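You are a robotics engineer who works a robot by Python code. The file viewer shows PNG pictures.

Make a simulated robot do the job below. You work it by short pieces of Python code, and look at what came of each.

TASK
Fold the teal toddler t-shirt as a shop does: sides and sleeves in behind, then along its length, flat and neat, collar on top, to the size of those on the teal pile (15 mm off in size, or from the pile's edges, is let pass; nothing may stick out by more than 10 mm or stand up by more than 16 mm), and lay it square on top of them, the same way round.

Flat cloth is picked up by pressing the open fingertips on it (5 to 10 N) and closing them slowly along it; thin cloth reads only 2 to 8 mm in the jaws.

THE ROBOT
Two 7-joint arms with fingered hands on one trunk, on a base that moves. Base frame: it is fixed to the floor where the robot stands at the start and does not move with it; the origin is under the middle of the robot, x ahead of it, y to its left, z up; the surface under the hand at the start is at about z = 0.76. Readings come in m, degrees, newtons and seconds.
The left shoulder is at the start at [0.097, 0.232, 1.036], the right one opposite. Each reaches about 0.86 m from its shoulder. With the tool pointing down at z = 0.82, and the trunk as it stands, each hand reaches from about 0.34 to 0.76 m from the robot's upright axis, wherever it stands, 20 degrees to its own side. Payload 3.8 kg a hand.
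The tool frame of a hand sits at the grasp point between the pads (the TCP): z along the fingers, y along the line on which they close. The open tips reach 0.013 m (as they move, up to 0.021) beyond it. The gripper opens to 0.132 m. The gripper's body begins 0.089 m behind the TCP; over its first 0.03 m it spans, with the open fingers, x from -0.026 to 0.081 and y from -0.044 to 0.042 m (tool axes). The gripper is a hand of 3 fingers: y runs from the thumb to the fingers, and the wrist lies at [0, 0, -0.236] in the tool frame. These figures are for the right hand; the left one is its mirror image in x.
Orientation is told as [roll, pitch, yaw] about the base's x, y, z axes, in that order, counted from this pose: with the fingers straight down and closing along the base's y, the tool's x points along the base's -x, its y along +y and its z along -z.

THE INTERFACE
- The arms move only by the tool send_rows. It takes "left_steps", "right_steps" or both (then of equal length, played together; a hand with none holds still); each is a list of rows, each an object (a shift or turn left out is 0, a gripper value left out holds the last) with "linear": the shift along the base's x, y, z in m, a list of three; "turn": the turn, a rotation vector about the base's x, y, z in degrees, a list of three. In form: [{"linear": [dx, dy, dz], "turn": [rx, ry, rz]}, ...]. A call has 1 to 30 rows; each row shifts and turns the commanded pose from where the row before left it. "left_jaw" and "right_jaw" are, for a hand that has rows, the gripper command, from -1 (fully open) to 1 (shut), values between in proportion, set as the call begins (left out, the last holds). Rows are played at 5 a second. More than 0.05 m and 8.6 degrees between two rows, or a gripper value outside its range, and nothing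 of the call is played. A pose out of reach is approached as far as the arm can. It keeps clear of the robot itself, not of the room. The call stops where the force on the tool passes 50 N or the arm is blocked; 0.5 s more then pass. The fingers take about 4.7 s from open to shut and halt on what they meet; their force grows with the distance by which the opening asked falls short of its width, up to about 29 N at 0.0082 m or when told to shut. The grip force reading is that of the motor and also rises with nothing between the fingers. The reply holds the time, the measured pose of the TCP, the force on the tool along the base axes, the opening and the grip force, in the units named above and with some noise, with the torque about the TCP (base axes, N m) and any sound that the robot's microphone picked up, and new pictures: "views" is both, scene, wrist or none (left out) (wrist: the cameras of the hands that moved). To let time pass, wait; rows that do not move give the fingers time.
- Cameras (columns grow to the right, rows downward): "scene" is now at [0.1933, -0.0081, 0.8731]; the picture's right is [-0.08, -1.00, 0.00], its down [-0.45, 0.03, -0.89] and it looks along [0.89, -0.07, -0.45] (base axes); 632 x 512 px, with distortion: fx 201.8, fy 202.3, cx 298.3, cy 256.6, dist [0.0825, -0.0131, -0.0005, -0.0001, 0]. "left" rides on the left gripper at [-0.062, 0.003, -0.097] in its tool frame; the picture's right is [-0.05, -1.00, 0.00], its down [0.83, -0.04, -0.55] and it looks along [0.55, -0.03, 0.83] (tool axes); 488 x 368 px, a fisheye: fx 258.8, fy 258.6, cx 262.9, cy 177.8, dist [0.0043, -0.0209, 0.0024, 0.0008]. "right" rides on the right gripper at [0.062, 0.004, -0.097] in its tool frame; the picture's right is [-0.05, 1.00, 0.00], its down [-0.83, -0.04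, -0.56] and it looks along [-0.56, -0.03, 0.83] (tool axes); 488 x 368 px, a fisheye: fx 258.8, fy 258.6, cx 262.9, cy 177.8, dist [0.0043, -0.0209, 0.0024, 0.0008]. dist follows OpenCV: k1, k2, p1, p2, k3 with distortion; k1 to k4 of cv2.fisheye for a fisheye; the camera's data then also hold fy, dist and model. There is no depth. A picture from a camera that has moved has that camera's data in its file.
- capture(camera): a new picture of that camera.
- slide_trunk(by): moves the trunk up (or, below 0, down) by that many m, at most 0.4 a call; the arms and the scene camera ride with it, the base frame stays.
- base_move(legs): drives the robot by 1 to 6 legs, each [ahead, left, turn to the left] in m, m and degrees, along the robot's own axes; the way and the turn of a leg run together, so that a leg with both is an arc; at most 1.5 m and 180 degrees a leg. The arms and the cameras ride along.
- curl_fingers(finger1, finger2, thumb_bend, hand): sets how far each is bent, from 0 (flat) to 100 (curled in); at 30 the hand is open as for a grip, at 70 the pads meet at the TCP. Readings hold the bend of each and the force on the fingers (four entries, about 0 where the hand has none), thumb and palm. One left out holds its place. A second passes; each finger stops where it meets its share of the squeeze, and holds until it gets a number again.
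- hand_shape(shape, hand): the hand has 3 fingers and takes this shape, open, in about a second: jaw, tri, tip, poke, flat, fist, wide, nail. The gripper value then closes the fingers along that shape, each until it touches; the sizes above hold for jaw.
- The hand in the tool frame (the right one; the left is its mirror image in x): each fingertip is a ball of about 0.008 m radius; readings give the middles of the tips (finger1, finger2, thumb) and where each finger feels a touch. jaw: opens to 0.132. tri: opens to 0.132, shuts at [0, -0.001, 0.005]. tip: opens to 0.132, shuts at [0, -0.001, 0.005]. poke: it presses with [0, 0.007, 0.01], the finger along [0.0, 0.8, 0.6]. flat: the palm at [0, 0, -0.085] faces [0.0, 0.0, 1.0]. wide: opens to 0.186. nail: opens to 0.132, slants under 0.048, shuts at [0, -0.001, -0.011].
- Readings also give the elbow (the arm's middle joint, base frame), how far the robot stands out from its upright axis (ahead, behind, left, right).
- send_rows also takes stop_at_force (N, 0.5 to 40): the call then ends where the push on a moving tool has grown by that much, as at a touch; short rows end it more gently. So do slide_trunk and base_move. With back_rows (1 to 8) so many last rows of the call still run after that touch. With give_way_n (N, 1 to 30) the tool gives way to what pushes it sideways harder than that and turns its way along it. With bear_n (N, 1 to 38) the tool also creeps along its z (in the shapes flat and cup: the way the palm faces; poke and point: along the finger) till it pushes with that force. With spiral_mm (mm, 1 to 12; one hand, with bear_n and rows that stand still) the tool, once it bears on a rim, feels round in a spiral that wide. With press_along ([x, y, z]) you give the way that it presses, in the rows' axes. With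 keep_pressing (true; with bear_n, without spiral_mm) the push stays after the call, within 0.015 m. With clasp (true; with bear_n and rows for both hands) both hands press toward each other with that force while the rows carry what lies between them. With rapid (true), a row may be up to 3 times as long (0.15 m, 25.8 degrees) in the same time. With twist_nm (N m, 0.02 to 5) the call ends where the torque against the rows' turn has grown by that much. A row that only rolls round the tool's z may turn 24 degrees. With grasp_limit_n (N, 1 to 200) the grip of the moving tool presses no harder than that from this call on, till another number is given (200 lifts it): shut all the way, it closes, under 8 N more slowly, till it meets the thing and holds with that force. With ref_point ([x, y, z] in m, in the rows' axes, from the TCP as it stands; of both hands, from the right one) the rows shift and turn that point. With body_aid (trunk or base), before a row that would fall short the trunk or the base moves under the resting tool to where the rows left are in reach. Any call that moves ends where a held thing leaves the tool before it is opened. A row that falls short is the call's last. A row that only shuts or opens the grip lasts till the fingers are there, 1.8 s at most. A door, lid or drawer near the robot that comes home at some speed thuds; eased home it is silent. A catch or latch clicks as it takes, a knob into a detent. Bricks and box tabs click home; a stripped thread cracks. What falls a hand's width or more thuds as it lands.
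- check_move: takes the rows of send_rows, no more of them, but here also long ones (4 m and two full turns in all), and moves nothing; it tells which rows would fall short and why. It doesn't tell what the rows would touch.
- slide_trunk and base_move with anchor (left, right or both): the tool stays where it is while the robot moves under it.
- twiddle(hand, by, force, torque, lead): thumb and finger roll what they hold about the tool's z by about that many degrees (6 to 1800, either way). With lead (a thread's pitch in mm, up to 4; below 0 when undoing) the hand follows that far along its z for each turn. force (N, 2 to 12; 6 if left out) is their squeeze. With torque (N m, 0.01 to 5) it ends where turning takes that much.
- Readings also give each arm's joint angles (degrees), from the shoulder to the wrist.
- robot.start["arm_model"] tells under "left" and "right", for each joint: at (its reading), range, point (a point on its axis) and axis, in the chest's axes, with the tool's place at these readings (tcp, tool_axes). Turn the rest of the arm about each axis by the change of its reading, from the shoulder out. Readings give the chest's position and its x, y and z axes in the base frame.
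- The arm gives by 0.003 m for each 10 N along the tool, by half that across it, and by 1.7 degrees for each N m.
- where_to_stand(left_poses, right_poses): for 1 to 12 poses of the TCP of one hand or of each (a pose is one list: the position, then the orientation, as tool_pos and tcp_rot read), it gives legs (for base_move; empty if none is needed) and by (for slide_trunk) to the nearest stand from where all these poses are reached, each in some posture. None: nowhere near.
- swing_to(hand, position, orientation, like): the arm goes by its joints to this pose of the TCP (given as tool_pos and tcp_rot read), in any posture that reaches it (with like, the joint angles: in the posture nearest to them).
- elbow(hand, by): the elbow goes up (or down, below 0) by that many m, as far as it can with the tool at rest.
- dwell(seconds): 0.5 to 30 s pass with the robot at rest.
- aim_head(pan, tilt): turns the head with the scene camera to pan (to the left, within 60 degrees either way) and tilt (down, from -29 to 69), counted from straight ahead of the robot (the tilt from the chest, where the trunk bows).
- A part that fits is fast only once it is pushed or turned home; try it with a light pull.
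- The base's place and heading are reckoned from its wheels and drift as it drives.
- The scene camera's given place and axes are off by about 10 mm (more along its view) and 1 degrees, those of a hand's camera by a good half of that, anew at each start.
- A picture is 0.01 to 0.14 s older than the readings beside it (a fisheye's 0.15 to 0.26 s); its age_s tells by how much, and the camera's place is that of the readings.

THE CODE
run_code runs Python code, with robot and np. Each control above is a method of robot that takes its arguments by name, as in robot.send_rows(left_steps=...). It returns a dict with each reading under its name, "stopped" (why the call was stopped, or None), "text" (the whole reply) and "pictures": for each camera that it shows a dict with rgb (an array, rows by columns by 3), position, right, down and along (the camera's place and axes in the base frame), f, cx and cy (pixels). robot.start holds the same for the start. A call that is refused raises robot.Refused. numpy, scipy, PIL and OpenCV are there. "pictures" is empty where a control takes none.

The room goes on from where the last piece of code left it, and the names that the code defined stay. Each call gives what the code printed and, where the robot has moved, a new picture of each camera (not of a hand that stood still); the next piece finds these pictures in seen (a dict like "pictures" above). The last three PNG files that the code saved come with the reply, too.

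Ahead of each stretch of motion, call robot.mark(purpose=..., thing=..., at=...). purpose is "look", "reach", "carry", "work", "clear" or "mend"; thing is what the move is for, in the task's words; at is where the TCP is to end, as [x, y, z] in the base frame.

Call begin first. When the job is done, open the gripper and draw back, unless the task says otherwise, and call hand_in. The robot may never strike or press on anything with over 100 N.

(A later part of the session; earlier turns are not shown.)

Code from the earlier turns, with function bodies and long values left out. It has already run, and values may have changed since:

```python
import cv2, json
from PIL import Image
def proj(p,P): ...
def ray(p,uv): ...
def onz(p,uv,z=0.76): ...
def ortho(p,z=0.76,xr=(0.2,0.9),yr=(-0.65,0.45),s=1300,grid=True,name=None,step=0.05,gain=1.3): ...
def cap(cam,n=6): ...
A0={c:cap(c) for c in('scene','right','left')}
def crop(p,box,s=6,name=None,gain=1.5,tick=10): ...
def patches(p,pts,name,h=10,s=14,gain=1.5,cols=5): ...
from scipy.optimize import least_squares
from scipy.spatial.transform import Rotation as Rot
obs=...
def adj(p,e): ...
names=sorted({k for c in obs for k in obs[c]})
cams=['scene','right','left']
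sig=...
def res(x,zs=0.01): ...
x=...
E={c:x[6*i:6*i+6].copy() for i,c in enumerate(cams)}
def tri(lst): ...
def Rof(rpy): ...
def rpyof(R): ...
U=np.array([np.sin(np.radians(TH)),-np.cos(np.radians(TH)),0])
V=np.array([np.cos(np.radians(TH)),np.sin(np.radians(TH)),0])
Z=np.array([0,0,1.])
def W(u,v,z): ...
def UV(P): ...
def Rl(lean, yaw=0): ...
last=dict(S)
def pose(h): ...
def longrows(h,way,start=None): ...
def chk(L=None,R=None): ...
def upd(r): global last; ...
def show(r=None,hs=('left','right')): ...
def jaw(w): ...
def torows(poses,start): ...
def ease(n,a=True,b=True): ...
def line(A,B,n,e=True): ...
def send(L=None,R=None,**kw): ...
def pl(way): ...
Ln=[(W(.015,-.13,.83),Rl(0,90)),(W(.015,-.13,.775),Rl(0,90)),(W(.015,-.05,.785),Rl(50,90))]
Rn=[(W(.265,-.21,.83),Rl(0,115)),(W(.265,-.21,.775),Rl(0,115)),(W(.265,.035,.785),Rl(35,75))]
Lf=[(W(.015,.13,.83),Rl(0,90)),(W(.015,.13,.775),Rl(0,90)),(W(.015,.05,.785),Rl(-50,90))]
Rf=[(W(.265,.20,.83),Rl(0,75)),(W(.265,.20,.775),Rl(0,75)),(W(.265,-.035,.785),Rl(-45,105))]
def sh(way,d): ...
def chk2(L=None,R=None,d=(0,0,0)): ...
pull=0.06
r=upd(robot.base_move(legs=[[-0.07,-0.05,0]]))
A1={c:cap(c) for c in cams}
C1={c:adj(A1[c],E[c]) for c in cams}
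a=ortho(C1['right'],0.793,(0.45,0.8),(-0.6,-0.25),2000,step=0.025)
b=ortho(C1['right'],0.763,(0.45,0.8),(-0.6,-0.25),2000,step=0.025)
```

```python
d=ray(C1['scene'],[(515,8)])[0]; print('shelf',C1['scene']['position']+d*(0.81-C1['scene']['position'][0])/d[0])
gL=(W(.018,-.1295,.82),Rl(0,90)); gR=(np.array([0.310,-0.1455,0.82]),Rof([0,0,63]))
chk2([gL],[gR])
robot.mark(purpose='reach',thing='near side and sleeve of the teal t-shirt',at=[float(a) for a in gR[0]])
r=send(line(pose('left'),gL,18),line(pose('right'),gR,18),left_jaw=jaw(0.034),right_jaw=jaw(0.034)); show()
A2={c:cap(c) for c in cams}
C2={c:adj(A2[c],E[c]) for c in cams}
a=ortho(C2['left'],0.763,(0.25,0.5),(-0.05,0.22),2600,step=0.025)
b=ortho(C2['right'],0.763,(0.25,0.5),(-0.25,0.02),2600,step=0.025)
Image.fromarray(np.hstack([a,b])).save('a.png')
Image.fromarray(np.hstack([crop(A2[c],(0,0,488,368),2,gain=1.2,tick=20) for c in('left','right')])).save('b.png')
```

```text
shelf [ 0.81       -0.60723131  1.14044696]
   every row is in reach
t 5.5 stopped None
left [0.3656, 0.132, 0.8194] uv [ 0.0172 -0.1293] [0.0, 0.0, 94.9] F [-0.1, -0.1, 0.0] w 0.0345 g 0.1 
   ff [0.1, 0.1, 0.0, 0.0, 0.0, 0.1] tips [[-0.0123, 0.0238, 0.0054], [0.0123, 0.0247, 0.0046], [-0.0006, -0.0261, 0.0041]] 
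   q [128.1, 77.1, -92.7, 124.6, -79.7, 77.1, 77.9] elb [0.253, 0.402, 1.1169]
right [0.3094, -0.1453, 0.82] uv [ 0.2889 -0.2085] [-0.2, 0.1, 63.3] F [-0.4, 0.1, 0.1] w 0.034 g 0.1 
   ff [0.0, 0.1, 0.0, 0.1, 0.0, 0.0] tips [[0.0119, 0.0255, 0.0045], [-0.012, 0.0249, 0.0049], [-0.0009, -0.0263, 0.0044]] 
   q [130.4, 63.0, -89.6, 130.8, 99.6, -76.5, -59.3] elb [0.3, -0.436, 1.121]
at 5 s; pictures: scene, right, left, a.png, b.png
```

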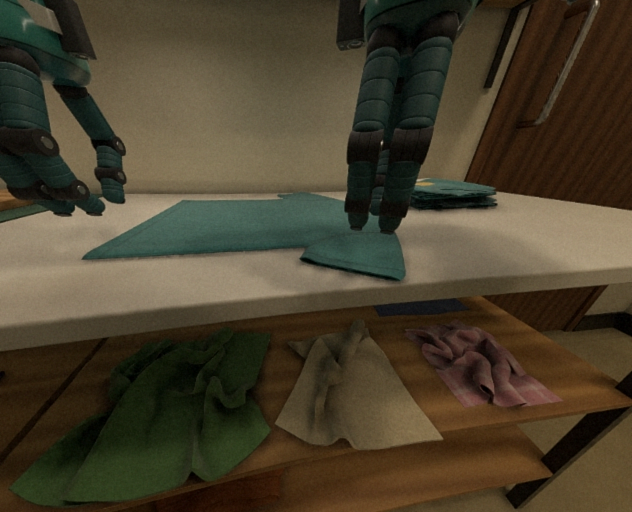

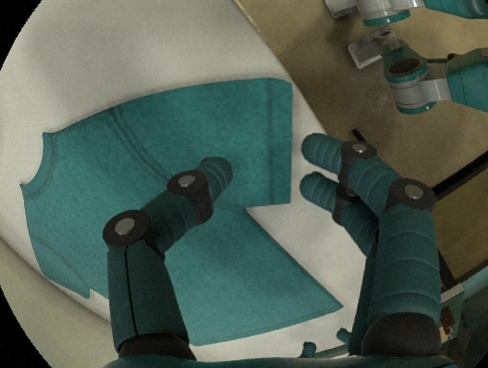

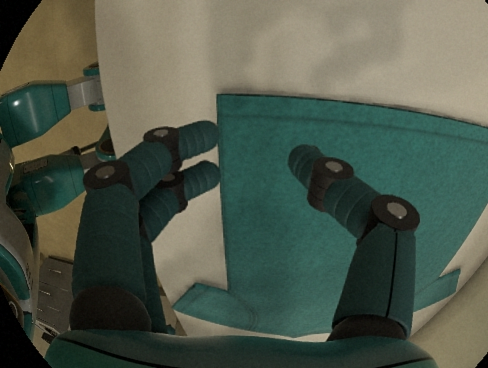

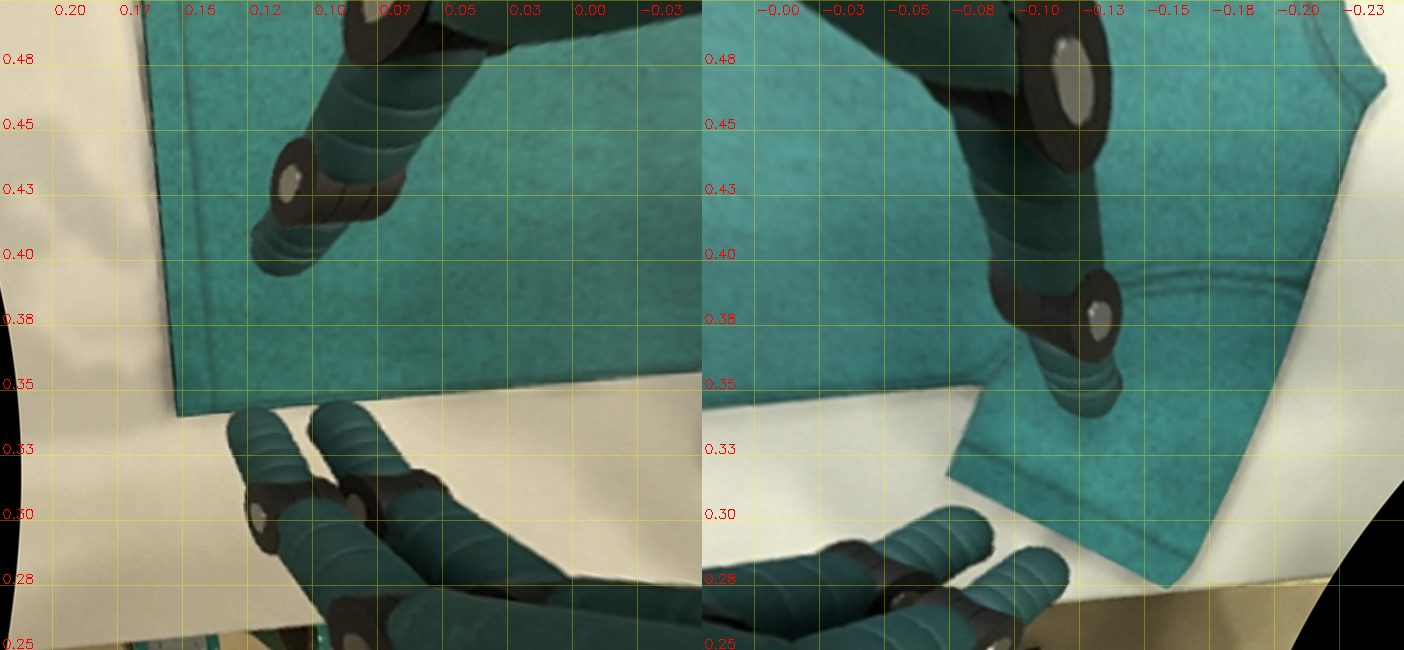

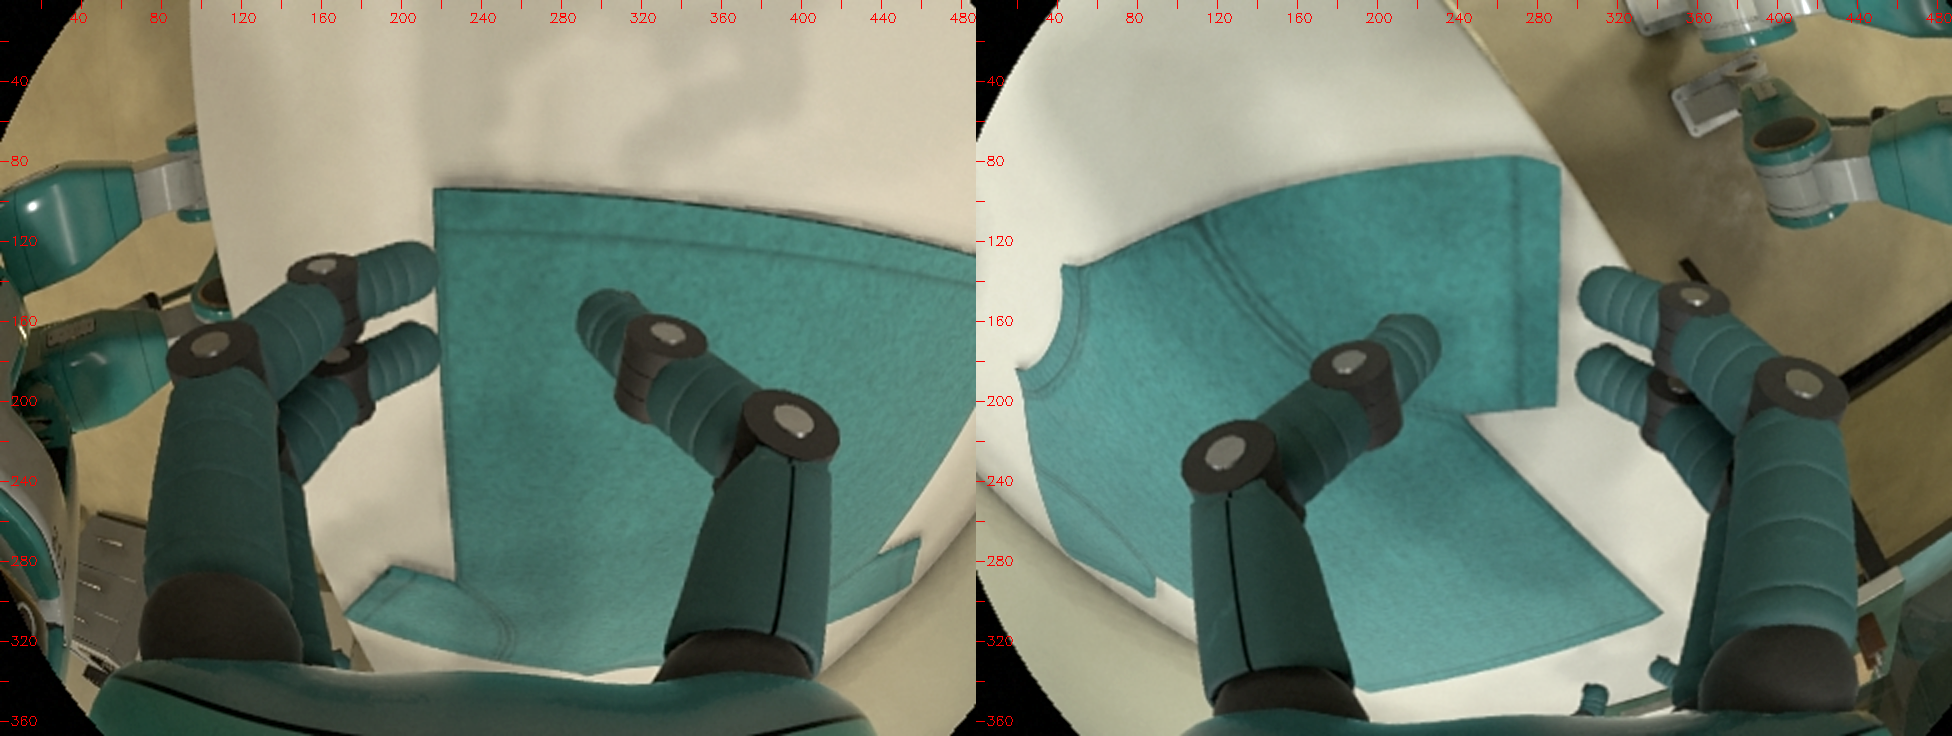

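```python
def tips(h,r=None):
    r=r or last
    return np.array(r[h+'_tool_pos'])+np.array(r[h+'_fingertips'])@Rof(r[h+'_tcp_rot']).T
def drawtips(p,T,box,s=5,gain=1.3):
    im=crop(p,box,s,gain=gain)
    for t in T:
        d=t-p['position']; n=d/np.linalg.norm(d); a=np.cross(n,[0.3,0.5,1]);a/=np.linalg.norm(a);b=np.cross(n,a)
        an=np.linspace(0,2*np.pi,30)[:,None]
        uv=proj(p,t+0.008*(a*np.cos(an)+b*np.sin(an)))
        for u,v in uv: cv2.circle(im,(int((u-box[0]+.5)*s),int((v-box[1]+.5)*s)),1,(255,255,0),-1)
    return im
R2=dict(last)
a=drawtips(C2['left'],tips('left'),(180,110,340,200),5); b=drawtips(C2['right'],tips('right'),(190,120,350,210),5)
c=drawtips(C2['scene'],tips('left'),(0,150,160,240),5,2); d=drawtips(C2['scene'],tips('right'),(300,160,460,250),5,2)
Image.fromarray(np.vstack([np.hstack([a,b]),np.hstack([c,d])])).save('a.png')
PT={k:np.r_[x[19+2*j:21+2*j],0.7625] for j,k in enumerate(names)}
def pred(p,keys): 
    o={}
    for k in keys:
        u,v=proj(p,PT[k])
        if 3<u<p['rgb'].shape[1]-3 and 3<v<p['rgb'].shape[0]-3: o[k]=(round(float(u),1),round(float(v),1))
    return o
print(pred(C2['left'],PT)); print(pred(C2['right'],PT))
patches(A2['left'],pred(C2['left'],PT),'b.png',h=14,s=10,gain=1.2); patches(A2['right'],pred(C2['right'],PT),'c.png',h=14,s=10,gain=1.2)
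```

```text
{'AF': (436.6, 281.5), 'AN': (229.1, 296.3), 'CF': (345.0, 337.6), 'CN': (291.9, 342.1), 'HN': (220.5, 102.6), 'SF1': (459.7, 271.0), 'SN1': (200.2, 287.7), 'SN2': (171.6, 312.7), 'SS': (249.0, 334.9)}
{'AF': (85.9, 288.1), 'AN': (236.3, 213.1), 'CF': (16.5, 184.5), 'CN': (38.9, 134.5), 'HF': (190.8, 347.2), 'HN': (338.2, 310.9), 'SF1': (85.0, 297.5), 'SN1': (280.8, 207.9), 'SN2': (285.0, 89.3), 'SS': (104.4, 113.0)}
at 5 s; pictures: a.png, b.png, c.png
```

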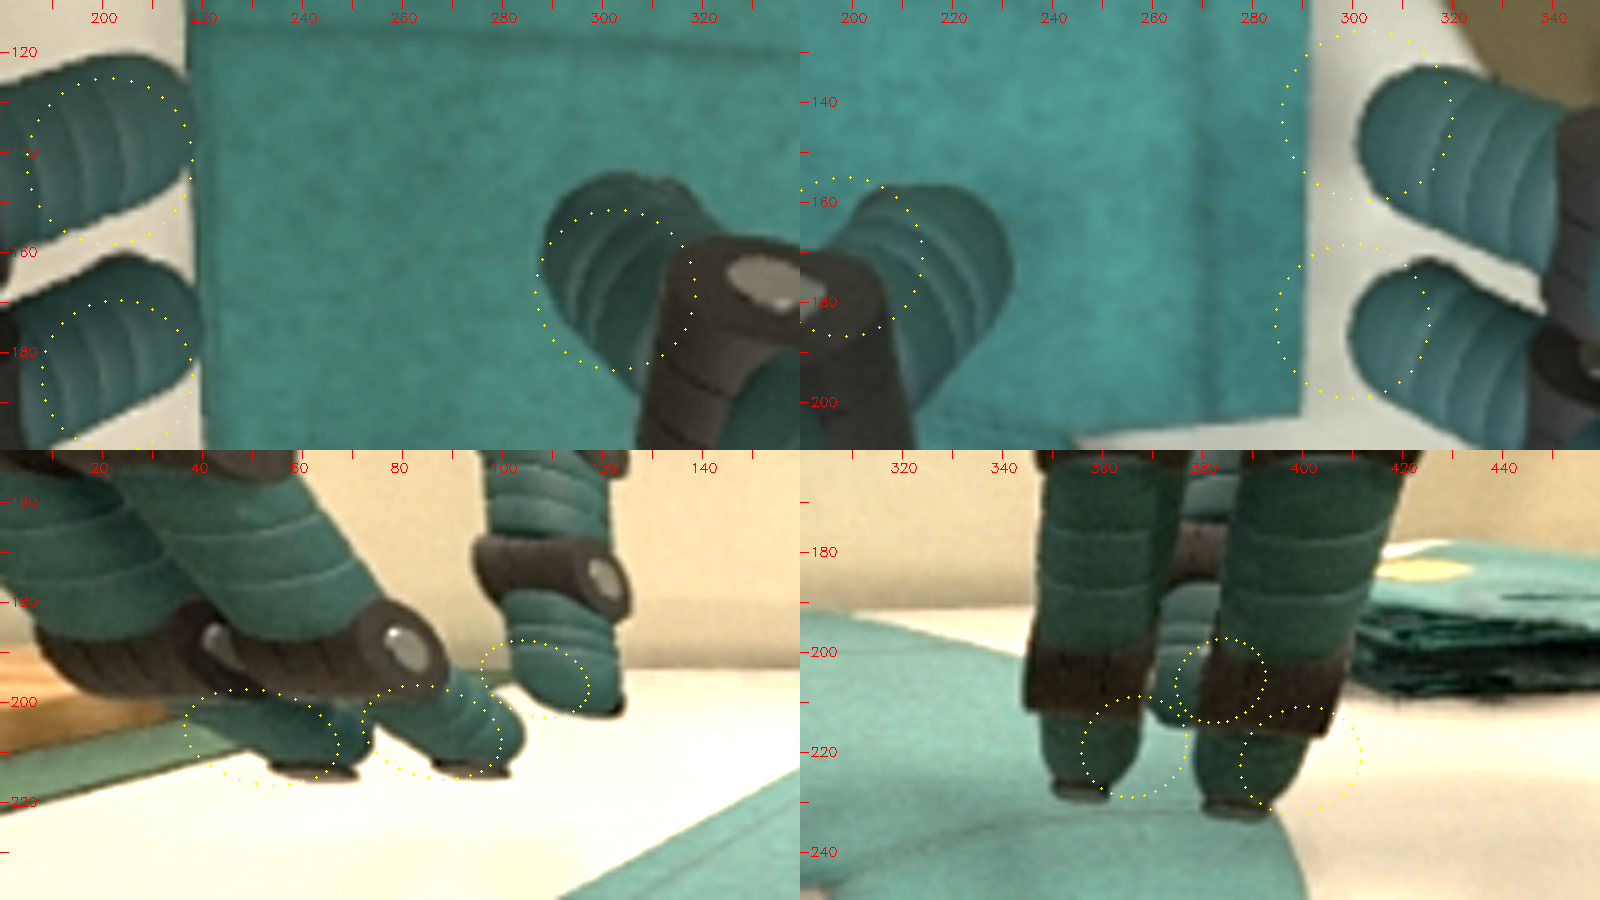

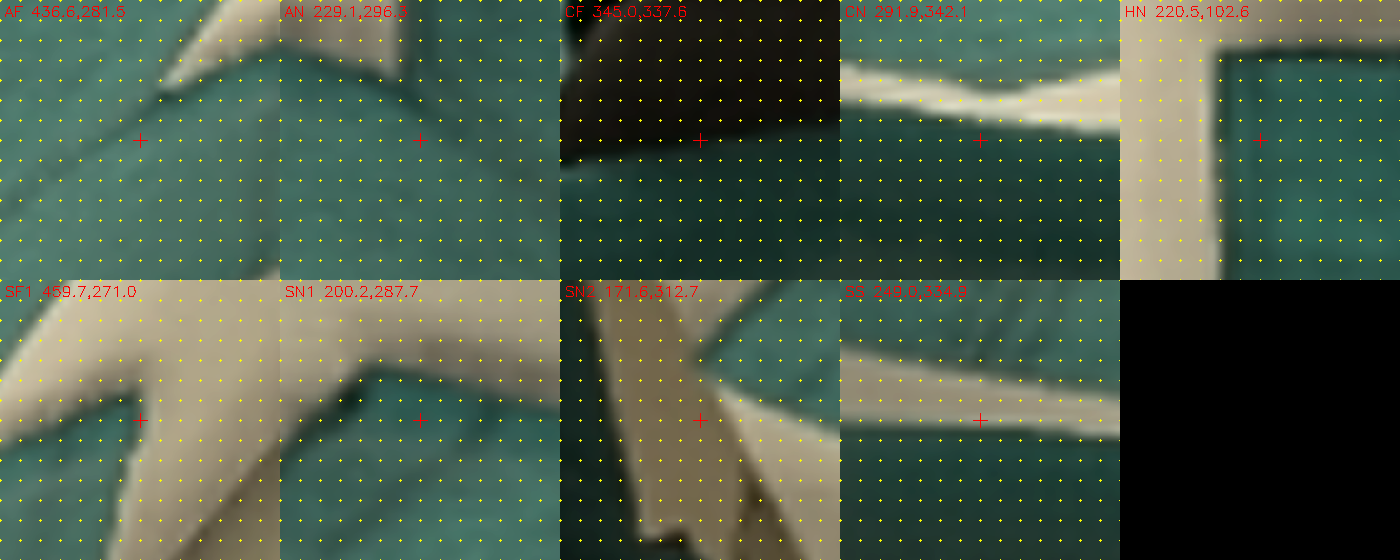

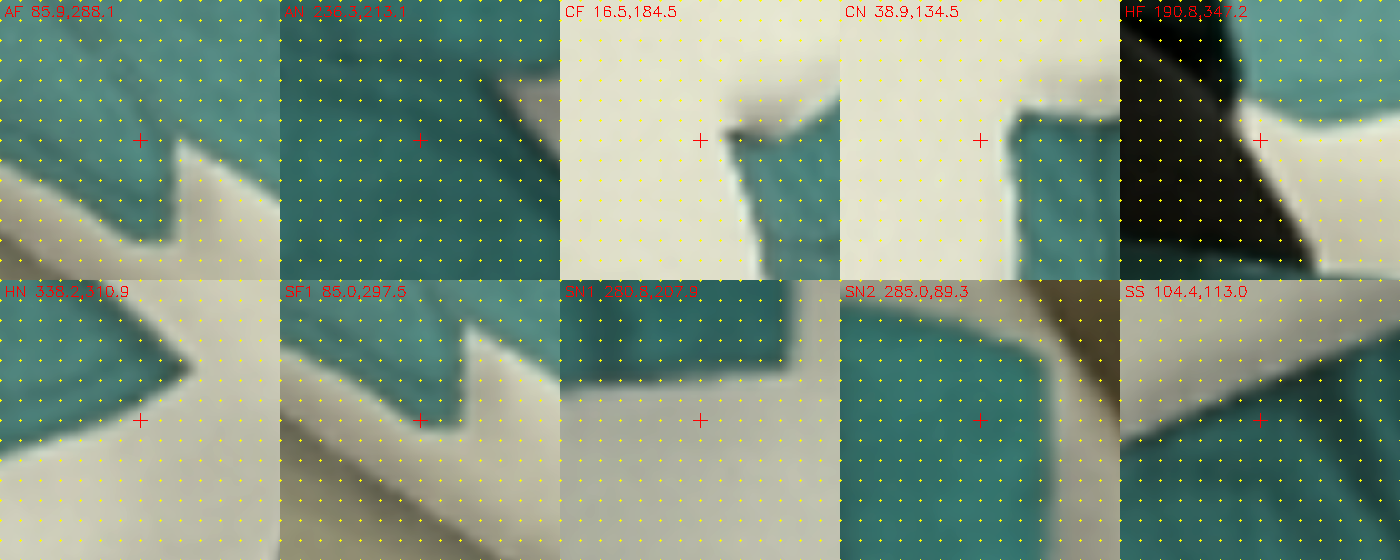

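```python
OB=[]  # (cam, picture, group id for arm offset, stand id, {name:uv})
for c in cams: OB.append((c,A0[c],c+'0',0,obs[c]))
OB.append(('left',A2['left'],'left2',1,dict(AF=(438.5,276.8),AN=(227.3,290.7),HN=(216.3,93.4),SF1=(460.3,267.8),SN1=(194.7,282),SN2=(171.3,306.7))))
OB.append(('right',A2['right'],'right2',1,dict(AF=(89.5,287.5),AN=(243.3,206.8),CF=(18.7,183.2),CN=(42.4,131.3),HN=(343.8,305.8),SN1=(289.8,202.8),SN2=(291.7,82.2),SS=(109,107.5))))
p1r=pred(C1['right'],PT); p1l=pred(C1['left'],PT); p1s=pred(C1['scene'],PT)
patches(A1['right'],p1r,'a.png',gain=1.2); patches(A1['left'],p1l,'b.png',gain=1.2); patches(A1['scene'],p1s,'c.png',gain=1.5)
```

```text
at 5 s; pictures: a.png, b.png, c.png
```

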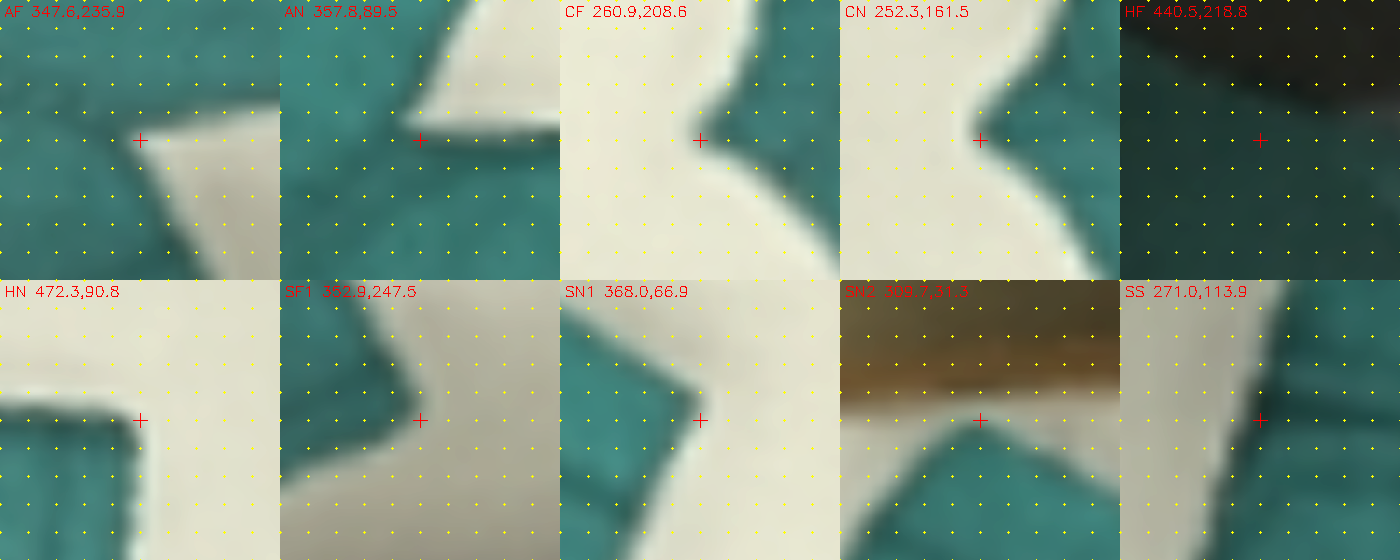

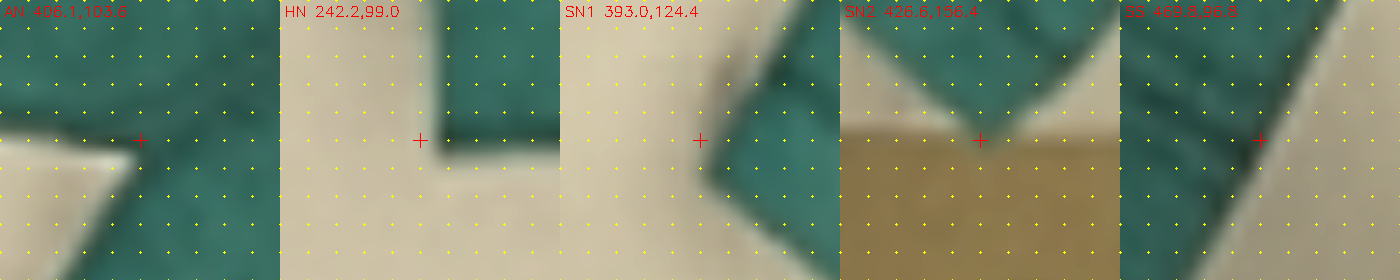

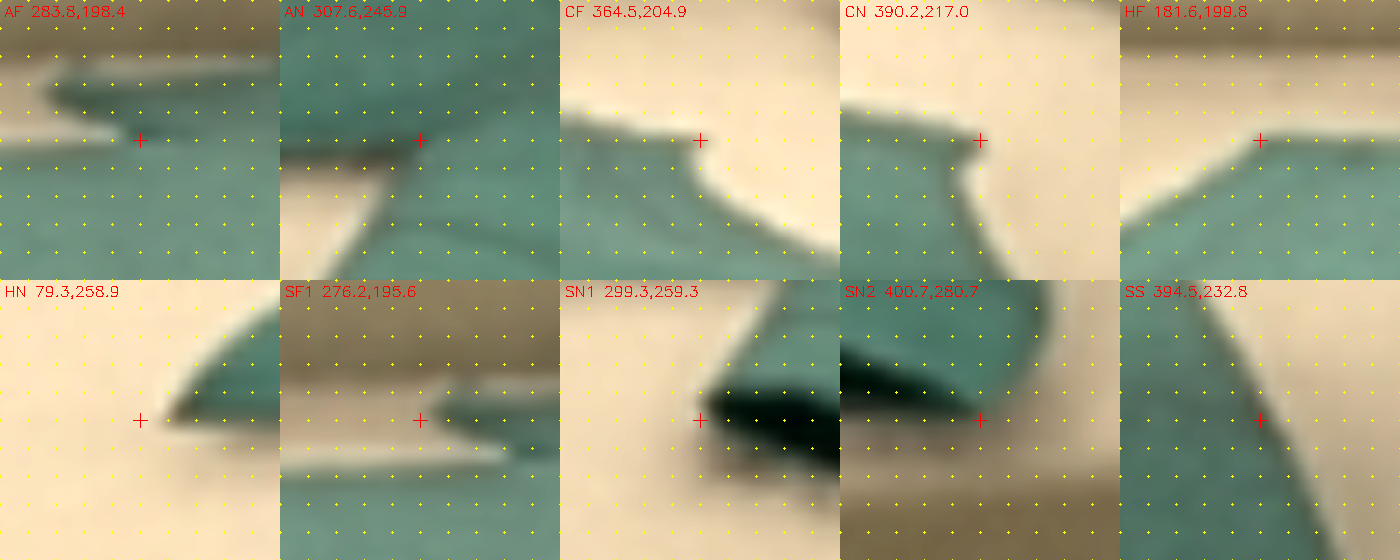

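```python
OB.append(('right',A1['right'],'right0',1,dict(AF=(346.4,235.4),AN=(356.3,88.6),CF=(259.8,208.3),CN=(251.3,161),HN=(472.4,90.3),SF1=(353.2,247),SN1=(368.6,65),SN2=(309.7,31),SS=(270,113.9))))
OB.append(('left',A1['left'],'left0',1,dict(AN=(406.2,104.5),HN=(243.3,100.4),SN1=(392.8,127.3),SN2=(428.9,157.2),SS=(469.3,96.5))))
OB.append(('scene',A1['scene'],'scene0',1,dict(AF=(283,198.4),AN=(307,246.5),CF=(364.3,204.8),CN=(390.6,217),HF=(181.3,199.7),HN=(80.7,259.2),SF1=(276.8,195),SN1=(299.3,258.3),SN2=(401,280.4))))
TIPN={'left':np.array([[-.012,.025,.005],[.012,.025,.005],[0,-.026,.004]]),'right':np.array([[.012,.025,.005],[-.012,.025,.005],[0,-.026,.004]])}
TW={h:np.array(R2[h+'_tool_pos'])+TIPN[h]@Rof(R2[h+'_tcp_rot']).T for h in('left','right')}
TO={'left':np.array([(201.7,137),(205.3,177.3),(304,160)]),'right':np.array([(317,149),(314,187),(216,172.5)])}
groups=['left0','right0','left2','right2']
def moved(p,t,w,c):
    q=dict(p); Rm=Rot.from_rotvec(w).as_matrix()
    q['position']=c+Rm@(p['position']-c)+t
    for k in('right','down','along'): q[k]=Rm@p[k]
    return q
def res2(y,verbose=False):
    Ee={c:y[6*i:6*i+6] for i,c in enumerate(cams)}
    G={g:y[18+6*i:24+6*i] for i,g in enumerate(groups)}
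    B=y[42:45]; zt=y[45]; PP={k:y[46+3*j:49+3*j] for j,k in enumerate(names)}
    r=[(zt-0.762)/0.006]+list(B/[.002,.002,.003])
    for c in cams: r+=list(Ee[c]/sig[c])
    for g in groups: r+=list(G[g]/np.r_[[.0022]*3,[np.radians(.3)]*3])
    for k in names: r.append((PP[k][2]-zt)/0.0007)
    for c,p,g,st,o in OB:
        q=adj(p,Ee[c])
        if g in G: q=moved(q,G[g][:3],G[g][3:],p['position'])
        if st==0: q=moved(q,np.r_[B[:2],0],[0,0,B[2]],np.zeros(3))
        for k,uv in o.items():
            e=proj(q,PP[k])-uv; r+=list(e/0.7)
            if verbose and np.abs(e).max()>1.2: print(c,g,st,k,np.round(e,1))
    for h in TW:
        e=proj(adj(A2[h],Ee[h]),TW[h])-TO[h]; r+=list(e.ravel()/1.5)
        if verbose: print(h,np.round(e,1).tolist())
    for h,idx,uv in(('left',[0,1,2],[(63,207),(91,206),(113,194.5)]),('right',[1,0],[(357.5,219),(390,222)])):
        g=G[h+'2']; c=A2[h]['position']; T=c+(TW[h][idx]-c)@Rot.from_rotvec(g[3:]).as_matrix().T+g[:3]
        e=proj(adj(A2['scene'],Ee['scene']),T)-uv; r+=list(e.ravel()/1.5)
        if verbose: print('scene',h,np.round(e,1).tolist())
    return np.array(r)
y0=np.r_[x[:18],np.zeros(27),0.762,np.concatenate([PT[k] for k in names])]
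sol=least_squares(res2,y0,x_scale=0.01,loss='soft_l1',f_scale=2); y=sol.x; res2(y,True); print(sol.cost)
E={c:y[6*i:6*i+6].copy() for i,c in enumerate(cams)}
for c in cams: print(c,np.round(E[c][:3]*1000,1),np.round(np.degrees(E[c][3:]),2))
for i,g in enumerate(groups): print(g,np.round(y[18+6*i:21+6*i]*1000,1),np.round(np.degrees(y[21+6*i:24+6*i]),2))
print('base',y[42:45],'zt',y[45])
PT={k:y[46+3*j:49+3*j].copy() for j,k in enumerate(names)}
for k in names: print(k,np.round(PT[k],4),np.round(UV(PT[k]),4))
```

```text
left left2 1 SN1 [1.4 0.4]
left left0 1 SN2 [-1.8 -0.4]
left [[0.7, -1.1], [0.1, -0.8], [-0.9, 1.9]]
right [[-0.6, -1.9], [-0.5, -0.5], [-0.1, 0.8]]
scene left [[-2.4, -1.1], [2.3, -0.4], [0.1, 0.5]]
scene right [[-0.2, -0.7], [-0.8, -0.6]]
43.6433010271992
scene [2.3 7.7 9.7] [-0.11 -0.2  -0.27]
right [ -4.5  -2.4 -12.5] [-0.54  0.72 -0.04]
left [  4.8   4.4 -11.5] [-0.28  0.39  0.23]
left0 [ 1.2 -0.9  0.8] [-0.22 -0.19  0.03]
right0 [-0.1  1.6  1.3] [ 0.14 -0.1   0.4 ]
left2 [ 1.1 -2.1 -0.8] [-0.31  0.03  0.08]
right2 [-2.2  1.7 -0.2] [ 0.25  0.14 -0.16]
base [3.60014320e-04 6.16690279e-05 1.15557587e-03] zt 0.7610912434260574
AF [ 0.6669 -0.062   0.7606] [0.2358 0.1548]
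AN [ 0.3584 -0.0896  0.7604] [ 0.2374 -0.1551]
CF [ 0.5772 -0.2422  0.761 ] [0.4078 0.0503]
CN [ 0.476  -0.2511  0.7609] [ 0.4083 -0.0513]
HF [0.6447 0.1772 0.7611] [-0.0045  0.1526]
HN [0.3389 0.1456 0.7609] [ 0.0014 -0.1547]
SF1 [ 0.705  -0.0425  0.7618] [0.2195 0.1944]
SN1 [ 0.3208 -0.0757  0.7631] [ 0.2204 -0.1913]
SN2 [ 0.276  -0.1631  0.7613] [ 0.3038 -0.2433]
SS [ 0.3965 -0.2189  0.7607] [ 0.3695 -0.1279]
at 5 s; pictures: none, as the robot has not moved
```

```python
pL,RL=pose('left'); pR,RR=pose('right')
gL=(np.r_[(pL-0.0045*V-0.001*U)[:2],0.781],Rl(0,90)); gR=(np.r_[pR[0]+0.0005,pR[1]-0.004,0.781],Rof([0,0,63]))
robot.mark(purpose='reach',thing='near side and sleeve of the teal t-shirt',at=[float(gR[0][0]),float(gR[0][1]),0.773])
send(line(pose('left'),gL,4),line(pose('right'),gR,4)); show()
st=[dict(linear=[0,0,0])]*6
r=upd(robot.send_rows(left_steps=st,right_steps=st,bear_n=6)); show(); print(r['text'])
def both(name='a.png',box=(140,80,380,260),s=3,n=3):
    global Ac,Cc
    Ac={c:cap(c,n) for c in cams}; Cc={c:adj(Ac[c],E[c]) for c in cams}
    Image.fromarray(np.hstack([crop(Ac[c],box,s,gain=1.3,tick=20) for c in('left','right')])).save(name)
both()
crop(Ac['scene'],(20,170,460,300),3,'b.png',gain=1.7);
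```

```text
t 6.9 stopped None
left [0.3608, 0.1323, 0.7811] uv [ 0.0165 -0.1341] [0.0, 0.0, 94.8] F [-0.1, 0.1, 0.3] w 0.0345 g 0.1 
   ff [0.1, 0.0, 0.1, 0.1, 0.0, 0.0] tips [[-0.0123, 0.0238, 0.0054], [0.0123, 0.0247, 0.0046], [-0.0006, -0.0261, 0.0041]] 
   q [124.8, 75.8, -95.9, 125.8, -85.1, 72.7, 79.9] elb [0.259, 0.4002, 1.1031]
right [0.311, -0.149, 0.7808] uv [ 0.2927 -0.2072] [0.1, -0.1, 62.8] F [0.3, 0.1, 0.1] w 0.034 g 0.1 
   ff [0.0, 0.0, 0.0, 0.0, 0.1, 0.1] tips [[0.0119, 0.0255, 0.0045], [-0.012, 0.0249, 0.0049], [-0.0009, -0.0263, 0.0044]] 
   q [125.6, 62.1, -92.1, 130.9, 93.1, -73.8, -57.9] elb [0.3059, -0.4382, 1.098]
t 8.6 stopped None
left [0.3616, 0.1323, 0.7742] uv [ 0.0166 -0.1333] [-0.4, 0.0, 94.8] F [-0.5, 0.9, 5.9] w 0.0352 g 0.1 
   ff [0.0, 0.0, 0.0, 0.0, 0.0, 0.0] tips [[-0.0123, 0.0238, 0.0054], [0.0123, 0.0247, 0.0046], [-0.0006, -0.0261, 0.0041]] 
   q [123.9, 75.5, -96.2, 125.9, -86.6, 72.1, 80.5] elb [0.2611, 0.4, 1.1001]
right [0.3109, -0.1496, 0.7743] uv [ 0.2933 -0.2074] [-0.3, -0.2, 62.7] F [0.0, -0.6, 6.7] w 0.0338 g 0.0 
   ff [0.0, 0.0, 0.0, 0.0, 0.1, 0.0] tips [[0.0119, 0.0255, 0.0045], [-0.012, 0.0249, 0.0049], [0.001, -0.0247, 0.0035]] 
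   q [124.8, 61.6, -92.6, 131.0, 91.5, -73.6, -57.2] elb [0.3071, -0.437, 1.0942]
time_s: 8.6
left_tool_pos: [0.3616, 0.1323, 0.7742]
left_tcp_rot: [-0.4, 0.0, 94.8]
left_contact_force: [-0.5, 0.9, 5.9]
left_mean force: [-0.01, 0.58, 2.85]
left_wrist_torque: [0.02, -0.17, 0.03]
left_grip_width: 0.0352
left_grip_force: 0.1
left_shape: jaw
left_bend: [60.0, 60.0, 59.0]
left_finger forces: [0.0, 0.0, 0.0, 0.0, 0.0, 0.0]
left_fingertips: [[-0.0123, 0.0238, 0.0054], [0.0123, 0.0247, 0.0046], [-0.0006, -0.0261, 0.0041]]
left_joint angles: [123.9, 75.5, -96.2, 125.9, -86.6, 72.1, 80.5]
left_elbow: [0.2611, 0.4, 1.1001]
right_tool_pos: [0.3109, -0.1496, 0.7743]
right_tcp_rot: [-0.3, -0.2, 62.7]
right_contact_force: [0.0, -0.6, 6.7]
right_mean force: [0.11, -0.23, 2.97]
right_wrist_torque: [-0.15, -0.14, -0.02]
right_grip_width: 0.0338
right_grip_force: 0.0
right_shape: jaw
right_bend: [60.0, 60.0, 60.0]
right_finger forces: [0.0, 0.0, 0.0, 0.0, 0.1, 0.0]
right_fingertips: [[0.0119, 0.0255, 0.0045], [-0.012, 0.0249, 0.0049], [0.001, -0.0247, 0.0035]]
right_joint angles: [124.8, 61.6, -92.6, 131.0, 91.5, -73.6, -57.2]
right_elbow: [0.3071, -0.437, 1.0942]
left joints allow a turn about the tool's z of: [250.0, -90.0]
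right joints allow a turn about the tool's z of: [230.0, -110.0]
trunk travel left (down, up): [-0.324, 0.158]
robot x, y, heading: [-0.0676, -0.0493, 0.2]
stands out: [0.5, 0.28, 0.52, 0.46]
chest position: [-0.0188, -0.0495, 1.0245]
chest axes: [[0.8577, -0.0002, -0.5142], [0.0003, 1.0, 0.0], [0.5142, -0.0002, 0.8577]]
head pan, tilt: [-4.4, 26.5]
at 9 s; pictures: scene, right, left, a.png, b.png
```

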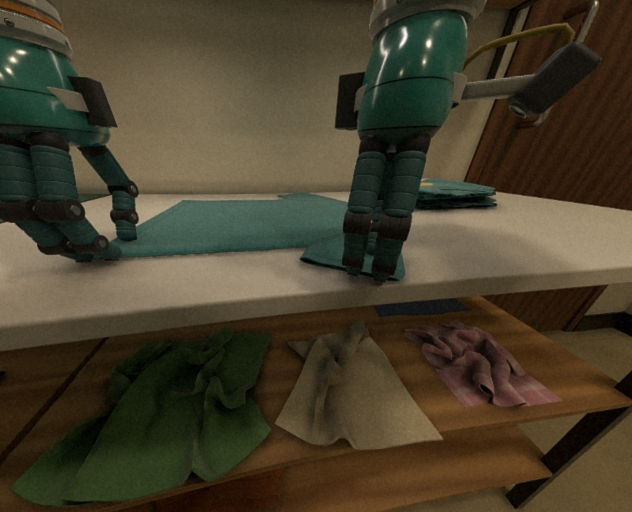

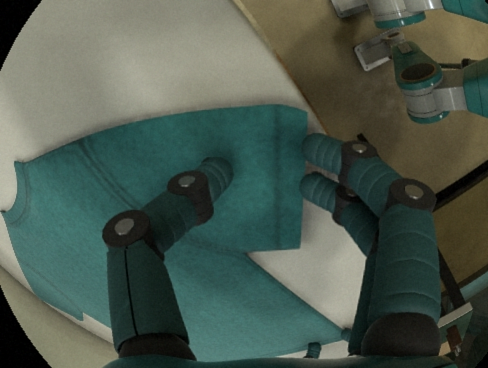

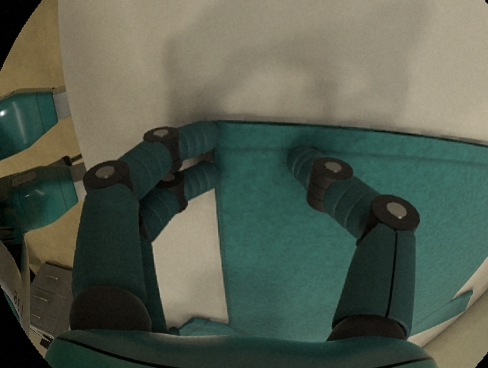

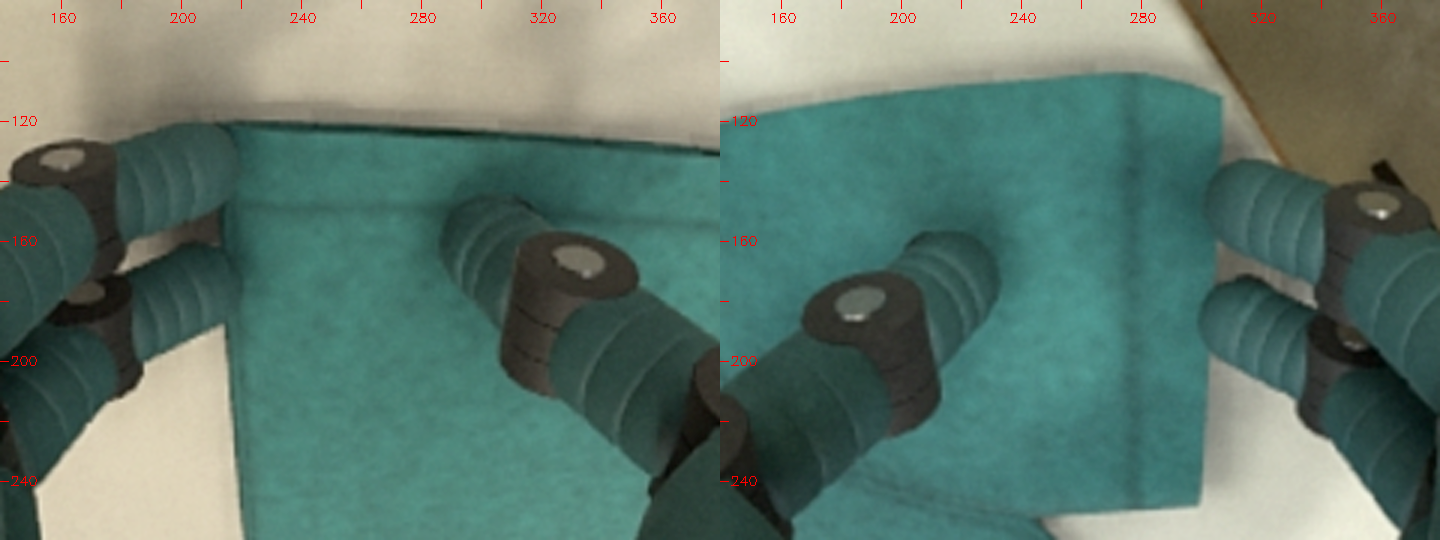

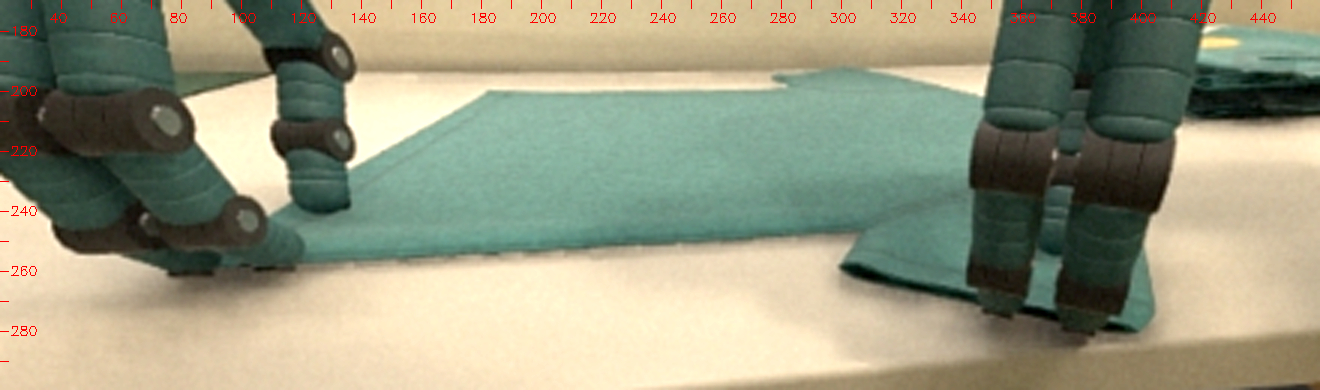

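```python
def tiltrows(h,deg,n):
    p,R=pose(h); ax=np.cross(Z,R[:,1]); ax/=np.linalg.norm(ax)   # + lowers the finger side
    return [dict(linear=[0,0,-0.026*np.radians(deg)/n*0.5],turn=[float(a) for a in ax*deg/n]) for _ in range(n)]
robot.mark(purpose='work',thing='near side and sleeve of the teal t-shirt',at=[0.32,-0.155,0.773])
z0=[dict(linear=[0,0,0])]
r=upd(robot.send_rows(left_steps=tiltrows('left',3,2)+z0*2,right_steps=tiltrows('right',3,2)+z0*2,bear_n=7)); show(); print(r['left_wrist_torque'],r['right_wrist_torque'])
```

```text
t 9.9 stopped None
left [0.3609, 0.132, 0.7747] uv [ 0.0168 -0.134 ] [-2.9, 0.2, 94.9] F [-0.5, 0.7, 8.0] w 0.035 g 0.1 
   ff [4.0, 3.9, 0.1, 0.0, 0.0, 0.1] tips [[-0.0117, 0.0239, 0.0047], [0.0121, 0.0239, 0.0054], [-0.0002, -0.0271, 0.0045]] 
   q [124.0, 76.1, -96.2, 128.2, -89.7, 71.5, 83.2] elb [0.2581, 0.4021, 1.1]
right [0.3099, -0.1489, 0.7739] uv [ 0.2925 -0.2083] [-2.8, -0.1, 62.7] F [-0.1, 1.2, 5.8] w 0.034 g 0.1 
   ff [4.1, 0.2, 0.0, 0.1, 0.0, 0.0] tips [[0.0114, 0.0243, 0.0055], [-0.012, 0.0249, 0.0049], [0.0001, -0.0265, 0.0041]] 
   q [125.5, 60.5, -93.1, 132.4, 89.2, -74.6, -54.1] elb [0.3103, -0.43, 1.095]
[0.0, 0.22, -0.02] [0.0, 0.14, -0.02]
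at 10 s; pictures: scene
```

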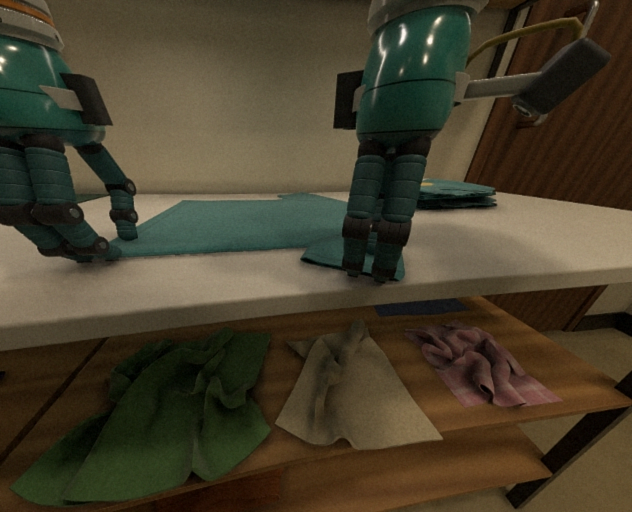

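```python
def closerows(h,dw,n,deg=0,nt=1,side=1):
    p,R=pose(h); yv=R[:,1].copy(); yv[2]=0; yv/=np.linalg.norm(yv); ax=np.cross(Z,yv)
    return [dict(linear=[float(a) for a in -side*yv*dw/2/n],turn=[float(a) for a in (ax*deg/nt if i<nt else ax*0)]) for i in range(n)]
r=upd(robot.send_rows(left_steps=closerows('left',0.016,3,-1.7),right_steps=closerows('right',0.016,3,-1.7),bear_n=7,left_jaw=jaw(0.018),right_jaw=jaw(0.018))); show(); print(r['left_wrist_torque'],r['right_wrist_torque'])
both()
crop(Ac['scene'],(20,170,460,300),3,'b.png',gain=1.7);
```

```text
t 11.0 stopped None
left [0.3689, 0.1329, 0.7714] uv [ 0.0166 -0.1259] [-1.4, 0.0, 94.9] F [-0.3, -0.3, 0.2] w 0.0147 g 8.9 
   ff [0.0, 0.0, 0.1, 0.0, 0.0, 0.0] tips [[-0.0111, 0.0095, 0.0022], [0.012, 0.0081, 0.0011], [-0.0001, -0.0055, -0.001]] 
   q [123.4, 75.2, -96.1, 125.2, -87.9, 71.9, 80.5] elb [0.2621, 0.3989, 1.0981]
right [0.3171, -0.1526, 0.7709] uv [ 0.2968 -0.2014] [-1.3, -0.1, 62.8] F [0.0, 0.5, 0.7] w 0.0135 g 6.5 
   ff [0.0, 0.0, 0.0, 0.1, 0.0, 0.0] tips [[0.0117, 0.0087, 0.0019], [-0.0112, 0.0079, 0.0018], [-0.0002, -0.0061, -0.001]] 
   q [124.5, 61.7, -93.0, 130.6, 90.3, -73.9, -57.6] elb [0.3071, -0.437, 1.0919]
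[0.01, -0.03, 0.0] [-0.04, 0.0, 0.0]
at 12 s; pictures: scene, right, left, a.png, b.png
```

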